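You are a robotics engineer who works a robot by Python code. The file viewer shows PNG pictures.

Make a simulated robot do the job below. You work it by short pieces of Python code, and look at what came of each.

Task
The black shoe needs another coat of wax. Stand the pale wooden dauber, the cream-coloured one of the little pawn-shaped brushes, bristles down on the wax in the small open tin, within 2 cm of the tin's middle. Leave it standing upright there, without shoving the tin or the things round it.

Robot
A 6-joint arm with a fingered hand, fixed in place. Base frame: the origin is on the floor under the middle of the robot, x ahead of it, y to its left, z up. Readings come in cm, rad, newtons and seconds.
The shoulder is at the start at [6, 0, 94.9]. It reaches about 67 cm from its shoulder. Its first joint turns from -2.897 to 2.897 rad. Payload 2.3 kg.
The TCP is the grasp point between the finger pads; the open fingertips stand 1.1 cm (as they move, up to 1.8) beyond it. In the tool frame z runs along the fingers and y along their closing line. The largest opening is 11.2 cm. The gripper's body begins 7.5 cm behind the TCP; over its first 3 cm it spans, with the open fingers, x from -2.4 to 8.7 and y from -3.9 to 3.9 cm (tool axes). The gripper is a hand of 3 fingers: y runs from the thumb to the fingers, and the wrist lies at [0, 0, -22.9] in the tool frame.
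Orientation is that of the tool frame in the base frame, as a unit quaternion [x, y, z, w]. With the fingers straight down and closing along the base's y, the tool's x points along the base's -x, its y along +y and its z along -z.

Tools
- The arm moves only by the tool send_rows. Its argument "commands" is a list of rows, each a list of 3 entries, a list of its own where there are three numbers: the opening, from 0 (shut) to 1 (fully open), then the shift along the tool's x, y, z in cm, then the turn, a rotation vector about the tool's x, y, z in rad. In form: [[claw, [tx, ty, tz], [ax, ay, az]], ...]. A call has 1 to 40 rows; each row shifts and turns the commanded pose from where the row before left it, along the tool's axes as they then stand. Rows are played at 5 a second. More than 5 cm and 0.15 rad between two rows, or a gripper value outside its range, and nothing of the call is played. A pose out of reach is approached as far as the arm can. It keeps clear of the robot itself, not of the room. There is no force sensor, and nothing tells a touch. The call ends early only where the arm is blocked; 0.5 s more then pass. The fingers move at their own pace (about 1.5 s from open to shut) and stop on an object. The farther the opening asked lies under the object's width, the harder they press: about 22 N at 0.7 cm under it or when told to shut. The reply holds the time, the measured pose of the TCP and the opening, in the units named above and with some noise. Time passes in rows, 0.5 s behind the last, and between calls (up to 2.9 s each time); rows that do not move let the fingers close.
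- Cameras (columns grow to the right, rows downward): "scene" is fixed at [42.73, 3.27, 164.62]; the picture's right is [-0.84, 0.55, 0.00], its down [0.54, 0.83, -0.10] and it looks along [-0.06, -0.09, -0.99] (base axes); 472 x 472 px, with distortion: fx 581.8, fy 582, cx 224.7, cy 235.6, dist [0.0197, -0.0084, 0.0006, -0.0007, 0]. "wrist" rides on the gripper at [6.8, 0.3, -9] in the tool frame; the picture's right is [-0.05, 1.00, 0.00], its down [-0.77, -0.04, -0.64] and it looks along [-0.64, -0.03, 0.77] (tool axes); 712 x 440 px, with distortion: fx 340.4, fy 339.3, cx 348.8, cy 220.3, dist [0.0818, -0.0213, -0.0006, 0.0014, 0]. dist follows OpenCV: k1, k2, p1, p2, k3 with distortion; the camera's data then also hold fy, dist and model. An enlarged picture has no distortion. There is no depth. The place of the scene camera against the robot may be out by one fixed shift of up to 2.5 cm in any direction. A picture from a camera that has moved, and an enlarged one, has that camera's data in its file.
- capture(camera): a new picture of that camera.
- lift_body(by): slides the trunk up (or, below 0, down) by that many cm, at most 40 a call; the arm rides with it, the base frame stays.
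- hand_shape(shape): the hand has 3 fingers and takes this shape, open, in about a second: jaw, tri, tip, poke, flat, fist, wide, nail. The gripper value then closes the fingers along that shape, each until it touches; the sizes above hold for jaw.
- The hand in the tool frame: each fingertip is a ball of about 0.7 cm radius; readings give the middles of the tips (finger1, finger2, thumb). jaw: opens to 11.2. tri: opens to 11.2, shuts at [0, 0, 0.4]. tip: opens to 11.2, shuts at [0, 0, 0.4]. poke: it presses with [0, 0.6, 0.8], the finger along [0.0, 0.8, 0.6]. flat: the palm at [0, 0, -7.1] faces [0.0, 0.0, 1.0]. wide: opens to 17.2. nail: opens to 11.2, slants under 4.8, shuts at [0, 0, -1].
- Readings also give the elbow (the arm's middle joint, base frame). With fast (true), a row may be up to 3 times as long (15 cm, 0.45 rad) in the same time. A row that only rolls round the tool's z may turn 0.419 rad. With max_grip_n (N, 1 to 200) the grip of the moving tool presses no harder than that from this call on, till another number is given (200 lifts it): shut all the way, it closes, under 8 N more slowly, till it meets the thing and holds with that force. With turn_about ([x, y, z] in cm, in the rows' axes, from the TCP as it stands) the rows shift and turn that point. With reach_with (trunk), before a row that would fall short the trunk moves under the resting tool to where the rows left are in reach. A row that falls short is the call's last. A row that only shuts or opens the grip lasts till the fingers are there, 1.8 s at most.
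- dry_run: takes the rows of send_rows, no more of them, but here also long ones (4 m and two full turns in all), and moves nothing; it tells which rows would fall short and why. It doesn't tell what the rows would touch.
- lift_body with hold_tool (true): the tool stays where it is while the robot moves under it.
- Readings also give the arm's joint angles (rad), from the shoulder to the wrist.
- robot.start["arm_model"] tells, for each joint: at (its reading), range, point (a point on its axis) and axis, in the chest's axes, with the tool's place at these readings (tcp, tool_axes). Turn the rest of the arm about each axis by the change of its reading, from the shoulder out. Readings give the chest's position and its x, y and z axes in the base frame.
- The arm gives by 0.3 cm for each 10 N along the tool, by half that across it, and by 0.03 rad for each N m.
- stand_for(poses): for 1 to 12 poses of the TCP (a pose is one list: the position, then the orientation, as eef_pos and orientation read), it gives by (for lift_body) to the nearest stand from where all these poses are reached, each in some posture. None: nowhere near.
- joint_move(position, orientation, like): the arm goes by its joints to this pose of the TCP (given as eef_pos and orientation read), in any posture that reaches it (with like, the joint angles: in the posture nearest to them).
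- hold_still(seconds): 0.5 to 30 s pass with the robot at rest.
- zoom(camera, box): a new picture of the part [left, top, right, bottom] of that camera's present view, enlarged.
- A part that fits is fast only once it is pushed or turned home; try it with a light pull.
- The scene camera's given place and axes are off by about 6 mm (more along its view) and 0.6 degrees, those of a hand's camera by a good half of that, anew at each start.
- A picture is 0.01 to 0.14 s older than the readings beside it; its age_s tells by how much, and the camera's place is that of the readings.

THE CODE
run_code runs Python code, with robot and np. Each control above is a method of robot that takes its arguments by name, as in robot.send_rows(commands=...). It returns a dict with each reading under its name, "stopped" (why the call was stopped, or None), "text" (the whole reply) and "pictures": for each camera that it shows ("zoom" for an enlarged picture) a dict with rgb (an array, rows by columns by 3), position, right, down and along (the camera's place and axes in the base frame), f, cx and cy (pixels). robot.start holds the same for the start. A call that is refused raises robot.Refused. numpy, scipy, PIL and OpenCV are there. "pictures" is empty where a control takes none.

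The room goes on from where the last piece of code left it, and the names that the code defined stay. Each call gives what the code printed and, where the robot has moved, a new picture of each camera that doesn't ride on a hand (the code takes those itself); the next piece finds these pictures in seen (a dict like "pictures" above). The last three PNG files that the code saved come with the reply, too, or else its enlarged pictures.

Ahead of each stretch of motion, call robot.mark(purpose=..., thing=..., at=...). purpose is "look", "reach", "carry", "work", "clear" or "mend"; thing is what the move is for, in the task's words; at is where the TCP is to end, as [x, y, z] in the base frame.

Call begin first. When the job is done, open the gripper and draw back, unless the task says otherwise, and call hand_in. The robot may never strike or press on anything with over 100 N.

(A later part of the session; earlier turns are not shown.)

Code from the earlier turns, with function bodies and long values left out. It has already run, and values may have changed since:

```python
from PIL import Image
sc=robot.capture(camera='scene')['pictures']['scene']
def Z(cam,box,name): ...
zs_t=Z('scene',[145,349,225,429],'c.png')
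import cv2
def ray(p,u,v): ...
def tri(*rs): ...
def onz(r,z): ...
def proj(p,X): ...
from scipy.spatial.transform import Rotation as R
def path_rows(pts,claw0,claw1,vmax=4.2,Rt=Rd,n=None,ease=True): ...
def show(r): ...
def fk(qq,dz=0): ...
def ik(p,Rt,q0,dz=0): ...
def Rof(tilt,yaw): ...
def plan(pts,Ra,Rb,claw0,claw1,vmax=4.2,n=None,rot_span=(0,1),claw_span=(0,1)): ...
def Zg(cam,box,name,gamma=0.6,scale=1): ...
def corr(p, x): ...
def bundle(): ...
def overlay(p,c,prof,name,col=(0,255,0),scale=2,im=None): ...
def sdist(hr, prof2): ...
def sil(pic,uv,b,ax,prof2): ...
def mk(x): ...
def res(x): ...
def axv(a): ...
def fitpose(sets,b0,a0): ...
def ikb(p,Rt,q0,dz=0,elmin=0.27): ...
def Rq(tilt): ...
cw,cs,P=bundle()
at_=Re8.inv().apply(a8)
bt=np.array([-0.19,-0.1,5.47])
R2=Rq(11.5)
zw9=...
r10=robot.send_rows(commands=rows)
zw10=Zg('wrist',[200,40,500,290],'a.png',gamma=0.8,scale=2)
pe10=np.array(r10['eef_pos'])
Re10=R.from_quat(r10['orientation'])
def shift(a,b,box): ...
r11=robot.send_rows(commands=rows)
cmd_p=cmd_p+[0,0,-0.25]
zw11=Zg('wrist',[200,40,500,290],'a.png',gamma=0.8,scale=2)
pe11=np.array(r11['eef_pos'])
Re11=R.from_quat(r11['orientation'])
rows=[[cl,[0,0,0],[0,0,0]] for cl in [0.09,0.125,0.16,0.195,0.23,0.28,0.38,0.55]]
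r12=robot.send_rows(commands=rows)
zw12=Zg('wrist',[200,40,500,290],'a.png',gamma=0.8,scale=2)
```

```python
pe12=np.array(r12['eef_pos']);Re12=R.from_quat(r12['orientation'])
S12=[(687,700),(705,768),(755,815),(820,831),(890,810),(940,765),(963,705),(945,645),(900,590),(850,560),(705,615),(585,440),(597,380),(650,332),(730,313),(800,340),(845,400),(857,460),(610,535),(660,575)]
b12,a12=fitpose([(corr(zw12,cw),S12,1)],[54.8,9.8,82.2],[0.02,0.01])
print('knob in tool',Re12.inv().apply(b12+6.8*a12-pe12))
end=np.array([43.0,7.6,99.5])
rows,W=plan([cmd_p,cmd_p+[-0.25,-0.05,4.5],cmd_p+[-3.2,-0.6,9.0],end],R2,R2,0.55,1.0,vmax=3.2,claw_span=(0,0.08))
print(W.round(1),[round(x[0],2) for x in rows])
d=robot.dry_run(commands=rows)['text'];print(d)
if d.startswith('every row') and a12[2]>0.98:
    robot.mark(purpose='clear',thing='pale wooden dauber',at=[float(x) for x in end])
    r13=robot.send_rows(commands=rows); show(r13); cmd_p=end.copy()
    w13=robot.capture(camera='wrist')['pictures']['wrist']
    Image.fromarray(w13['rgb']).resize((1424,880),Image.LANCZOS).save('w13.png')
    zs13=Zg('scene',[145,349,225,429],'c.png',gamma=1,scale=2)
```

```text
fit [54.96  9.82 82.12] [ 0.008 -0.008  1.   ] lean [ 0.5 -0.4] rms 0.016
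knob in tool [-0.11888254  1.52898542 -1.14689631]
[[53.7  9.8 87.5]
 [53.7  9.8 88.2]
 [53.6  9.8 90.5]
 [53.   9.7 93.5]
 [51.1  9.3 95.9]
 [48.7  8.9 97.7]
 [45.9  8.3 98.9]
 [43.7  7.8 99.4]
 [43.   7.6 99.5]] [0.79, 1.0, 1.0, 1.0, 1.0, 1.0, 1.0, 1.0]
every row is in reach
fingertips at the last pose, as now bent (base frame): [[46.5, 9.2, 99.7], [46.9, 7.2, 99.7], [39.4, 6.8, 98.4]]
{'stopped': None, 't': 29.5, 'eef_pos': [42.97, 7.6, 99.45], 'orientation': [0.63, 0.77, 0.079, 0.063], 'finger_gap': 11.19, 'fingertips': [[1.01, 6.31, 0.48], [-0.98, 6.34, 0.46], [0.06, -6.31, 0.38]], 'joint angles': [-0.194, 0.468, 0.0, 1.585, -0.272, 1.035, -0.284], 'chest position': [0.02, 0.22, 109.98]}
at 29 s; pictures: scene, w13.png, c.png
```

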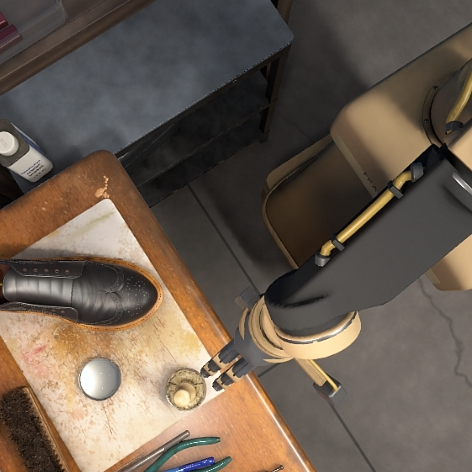

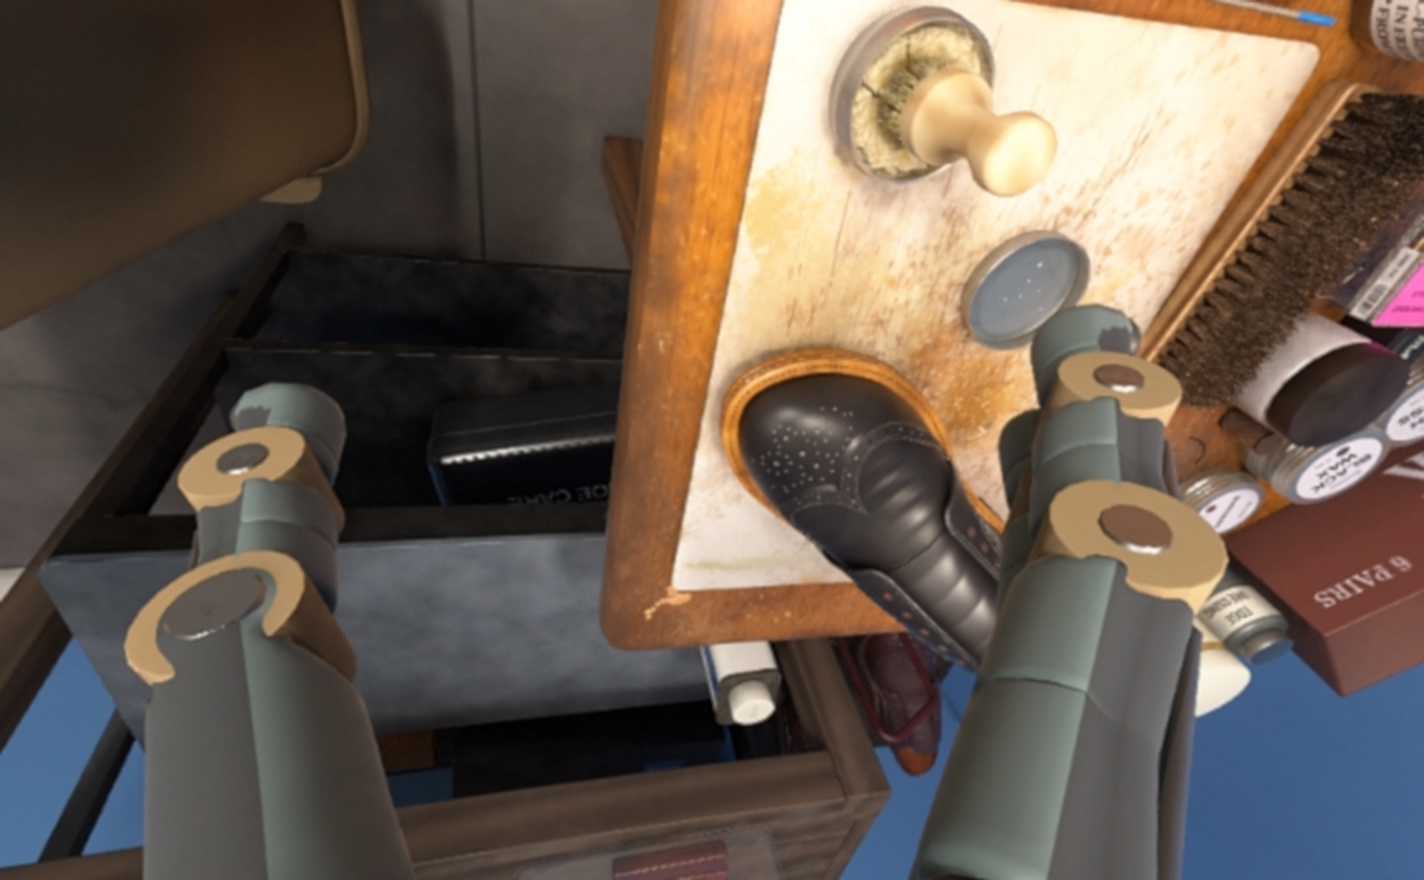

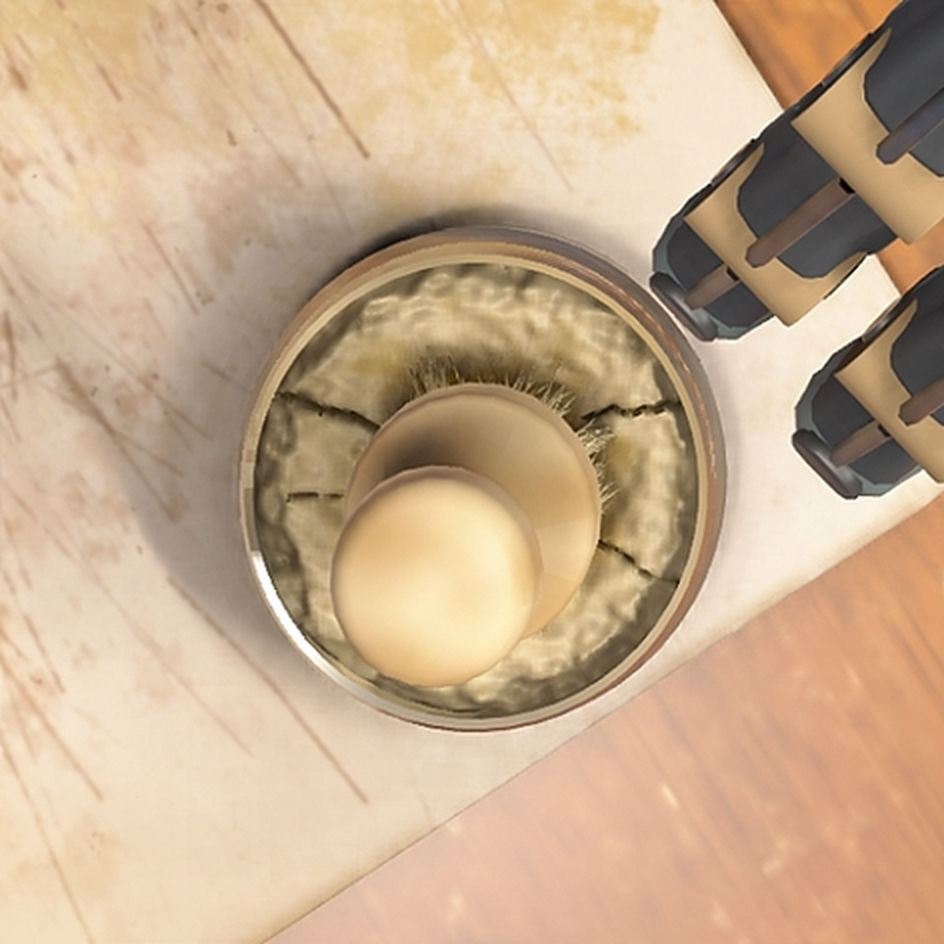

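```python
Sf=[(331,585),(362,508),(440,466),(515,505),(540,580),(505,655),(440,686),(365,658),(350,470),(400,405),(475,383),(560,415),(601,505),(575,595)]
Sw=[(1056,147),(1040,118),(1035,185),(1005,196),(976,178),(903,120),(915,85),(950,69),(980,80),(930,165)]
bf,af=fitpose([(corr(zs13,cs),Sf,1),(corr(w13,cw),Sw,0.5)],b12,[0.01,0.01])
print('offset from middle',np.linalg.norm(bf[:2]-P['rim'][:2]).round(2))
print('tin shift px (42 px/cm)',shift(zs_t,zs13,(115,150,175,300)))
s2=robot.capture(camera='scene')['pictures']['scene']
for nm,bx in [('lid',(75,355,125,402)),('shoe',(20,255,165,330)),('pliers',(125,432,225,458)),('brush',(13,390,60,455))]: print(nm,shift(sc,s2,bx))
```

```text
fit [54.98  9.92 82.01] [-0.018 -0.011  1.   ] lean [-1.  -0.6] rms 0.209
offset from middle 0.15
tin shift px (42 px/cm) (np.float64(-0.08), np.float64(0.19), 0.69)
lid (np.float64(0.02), np.float64(0.02), 0.99)
shoe (np.float64(-0.02), np.float64(0.01), 0.97)
pliers (np.float64(-0.0), np.float64(-0.01), 1.0)
brush (np.float64(0.01), np.float64(0.0), 1.0)
at 29 s; pictures: none, as the robot has not moved
```

Request:
hand_in()

```text
Handed in.
```

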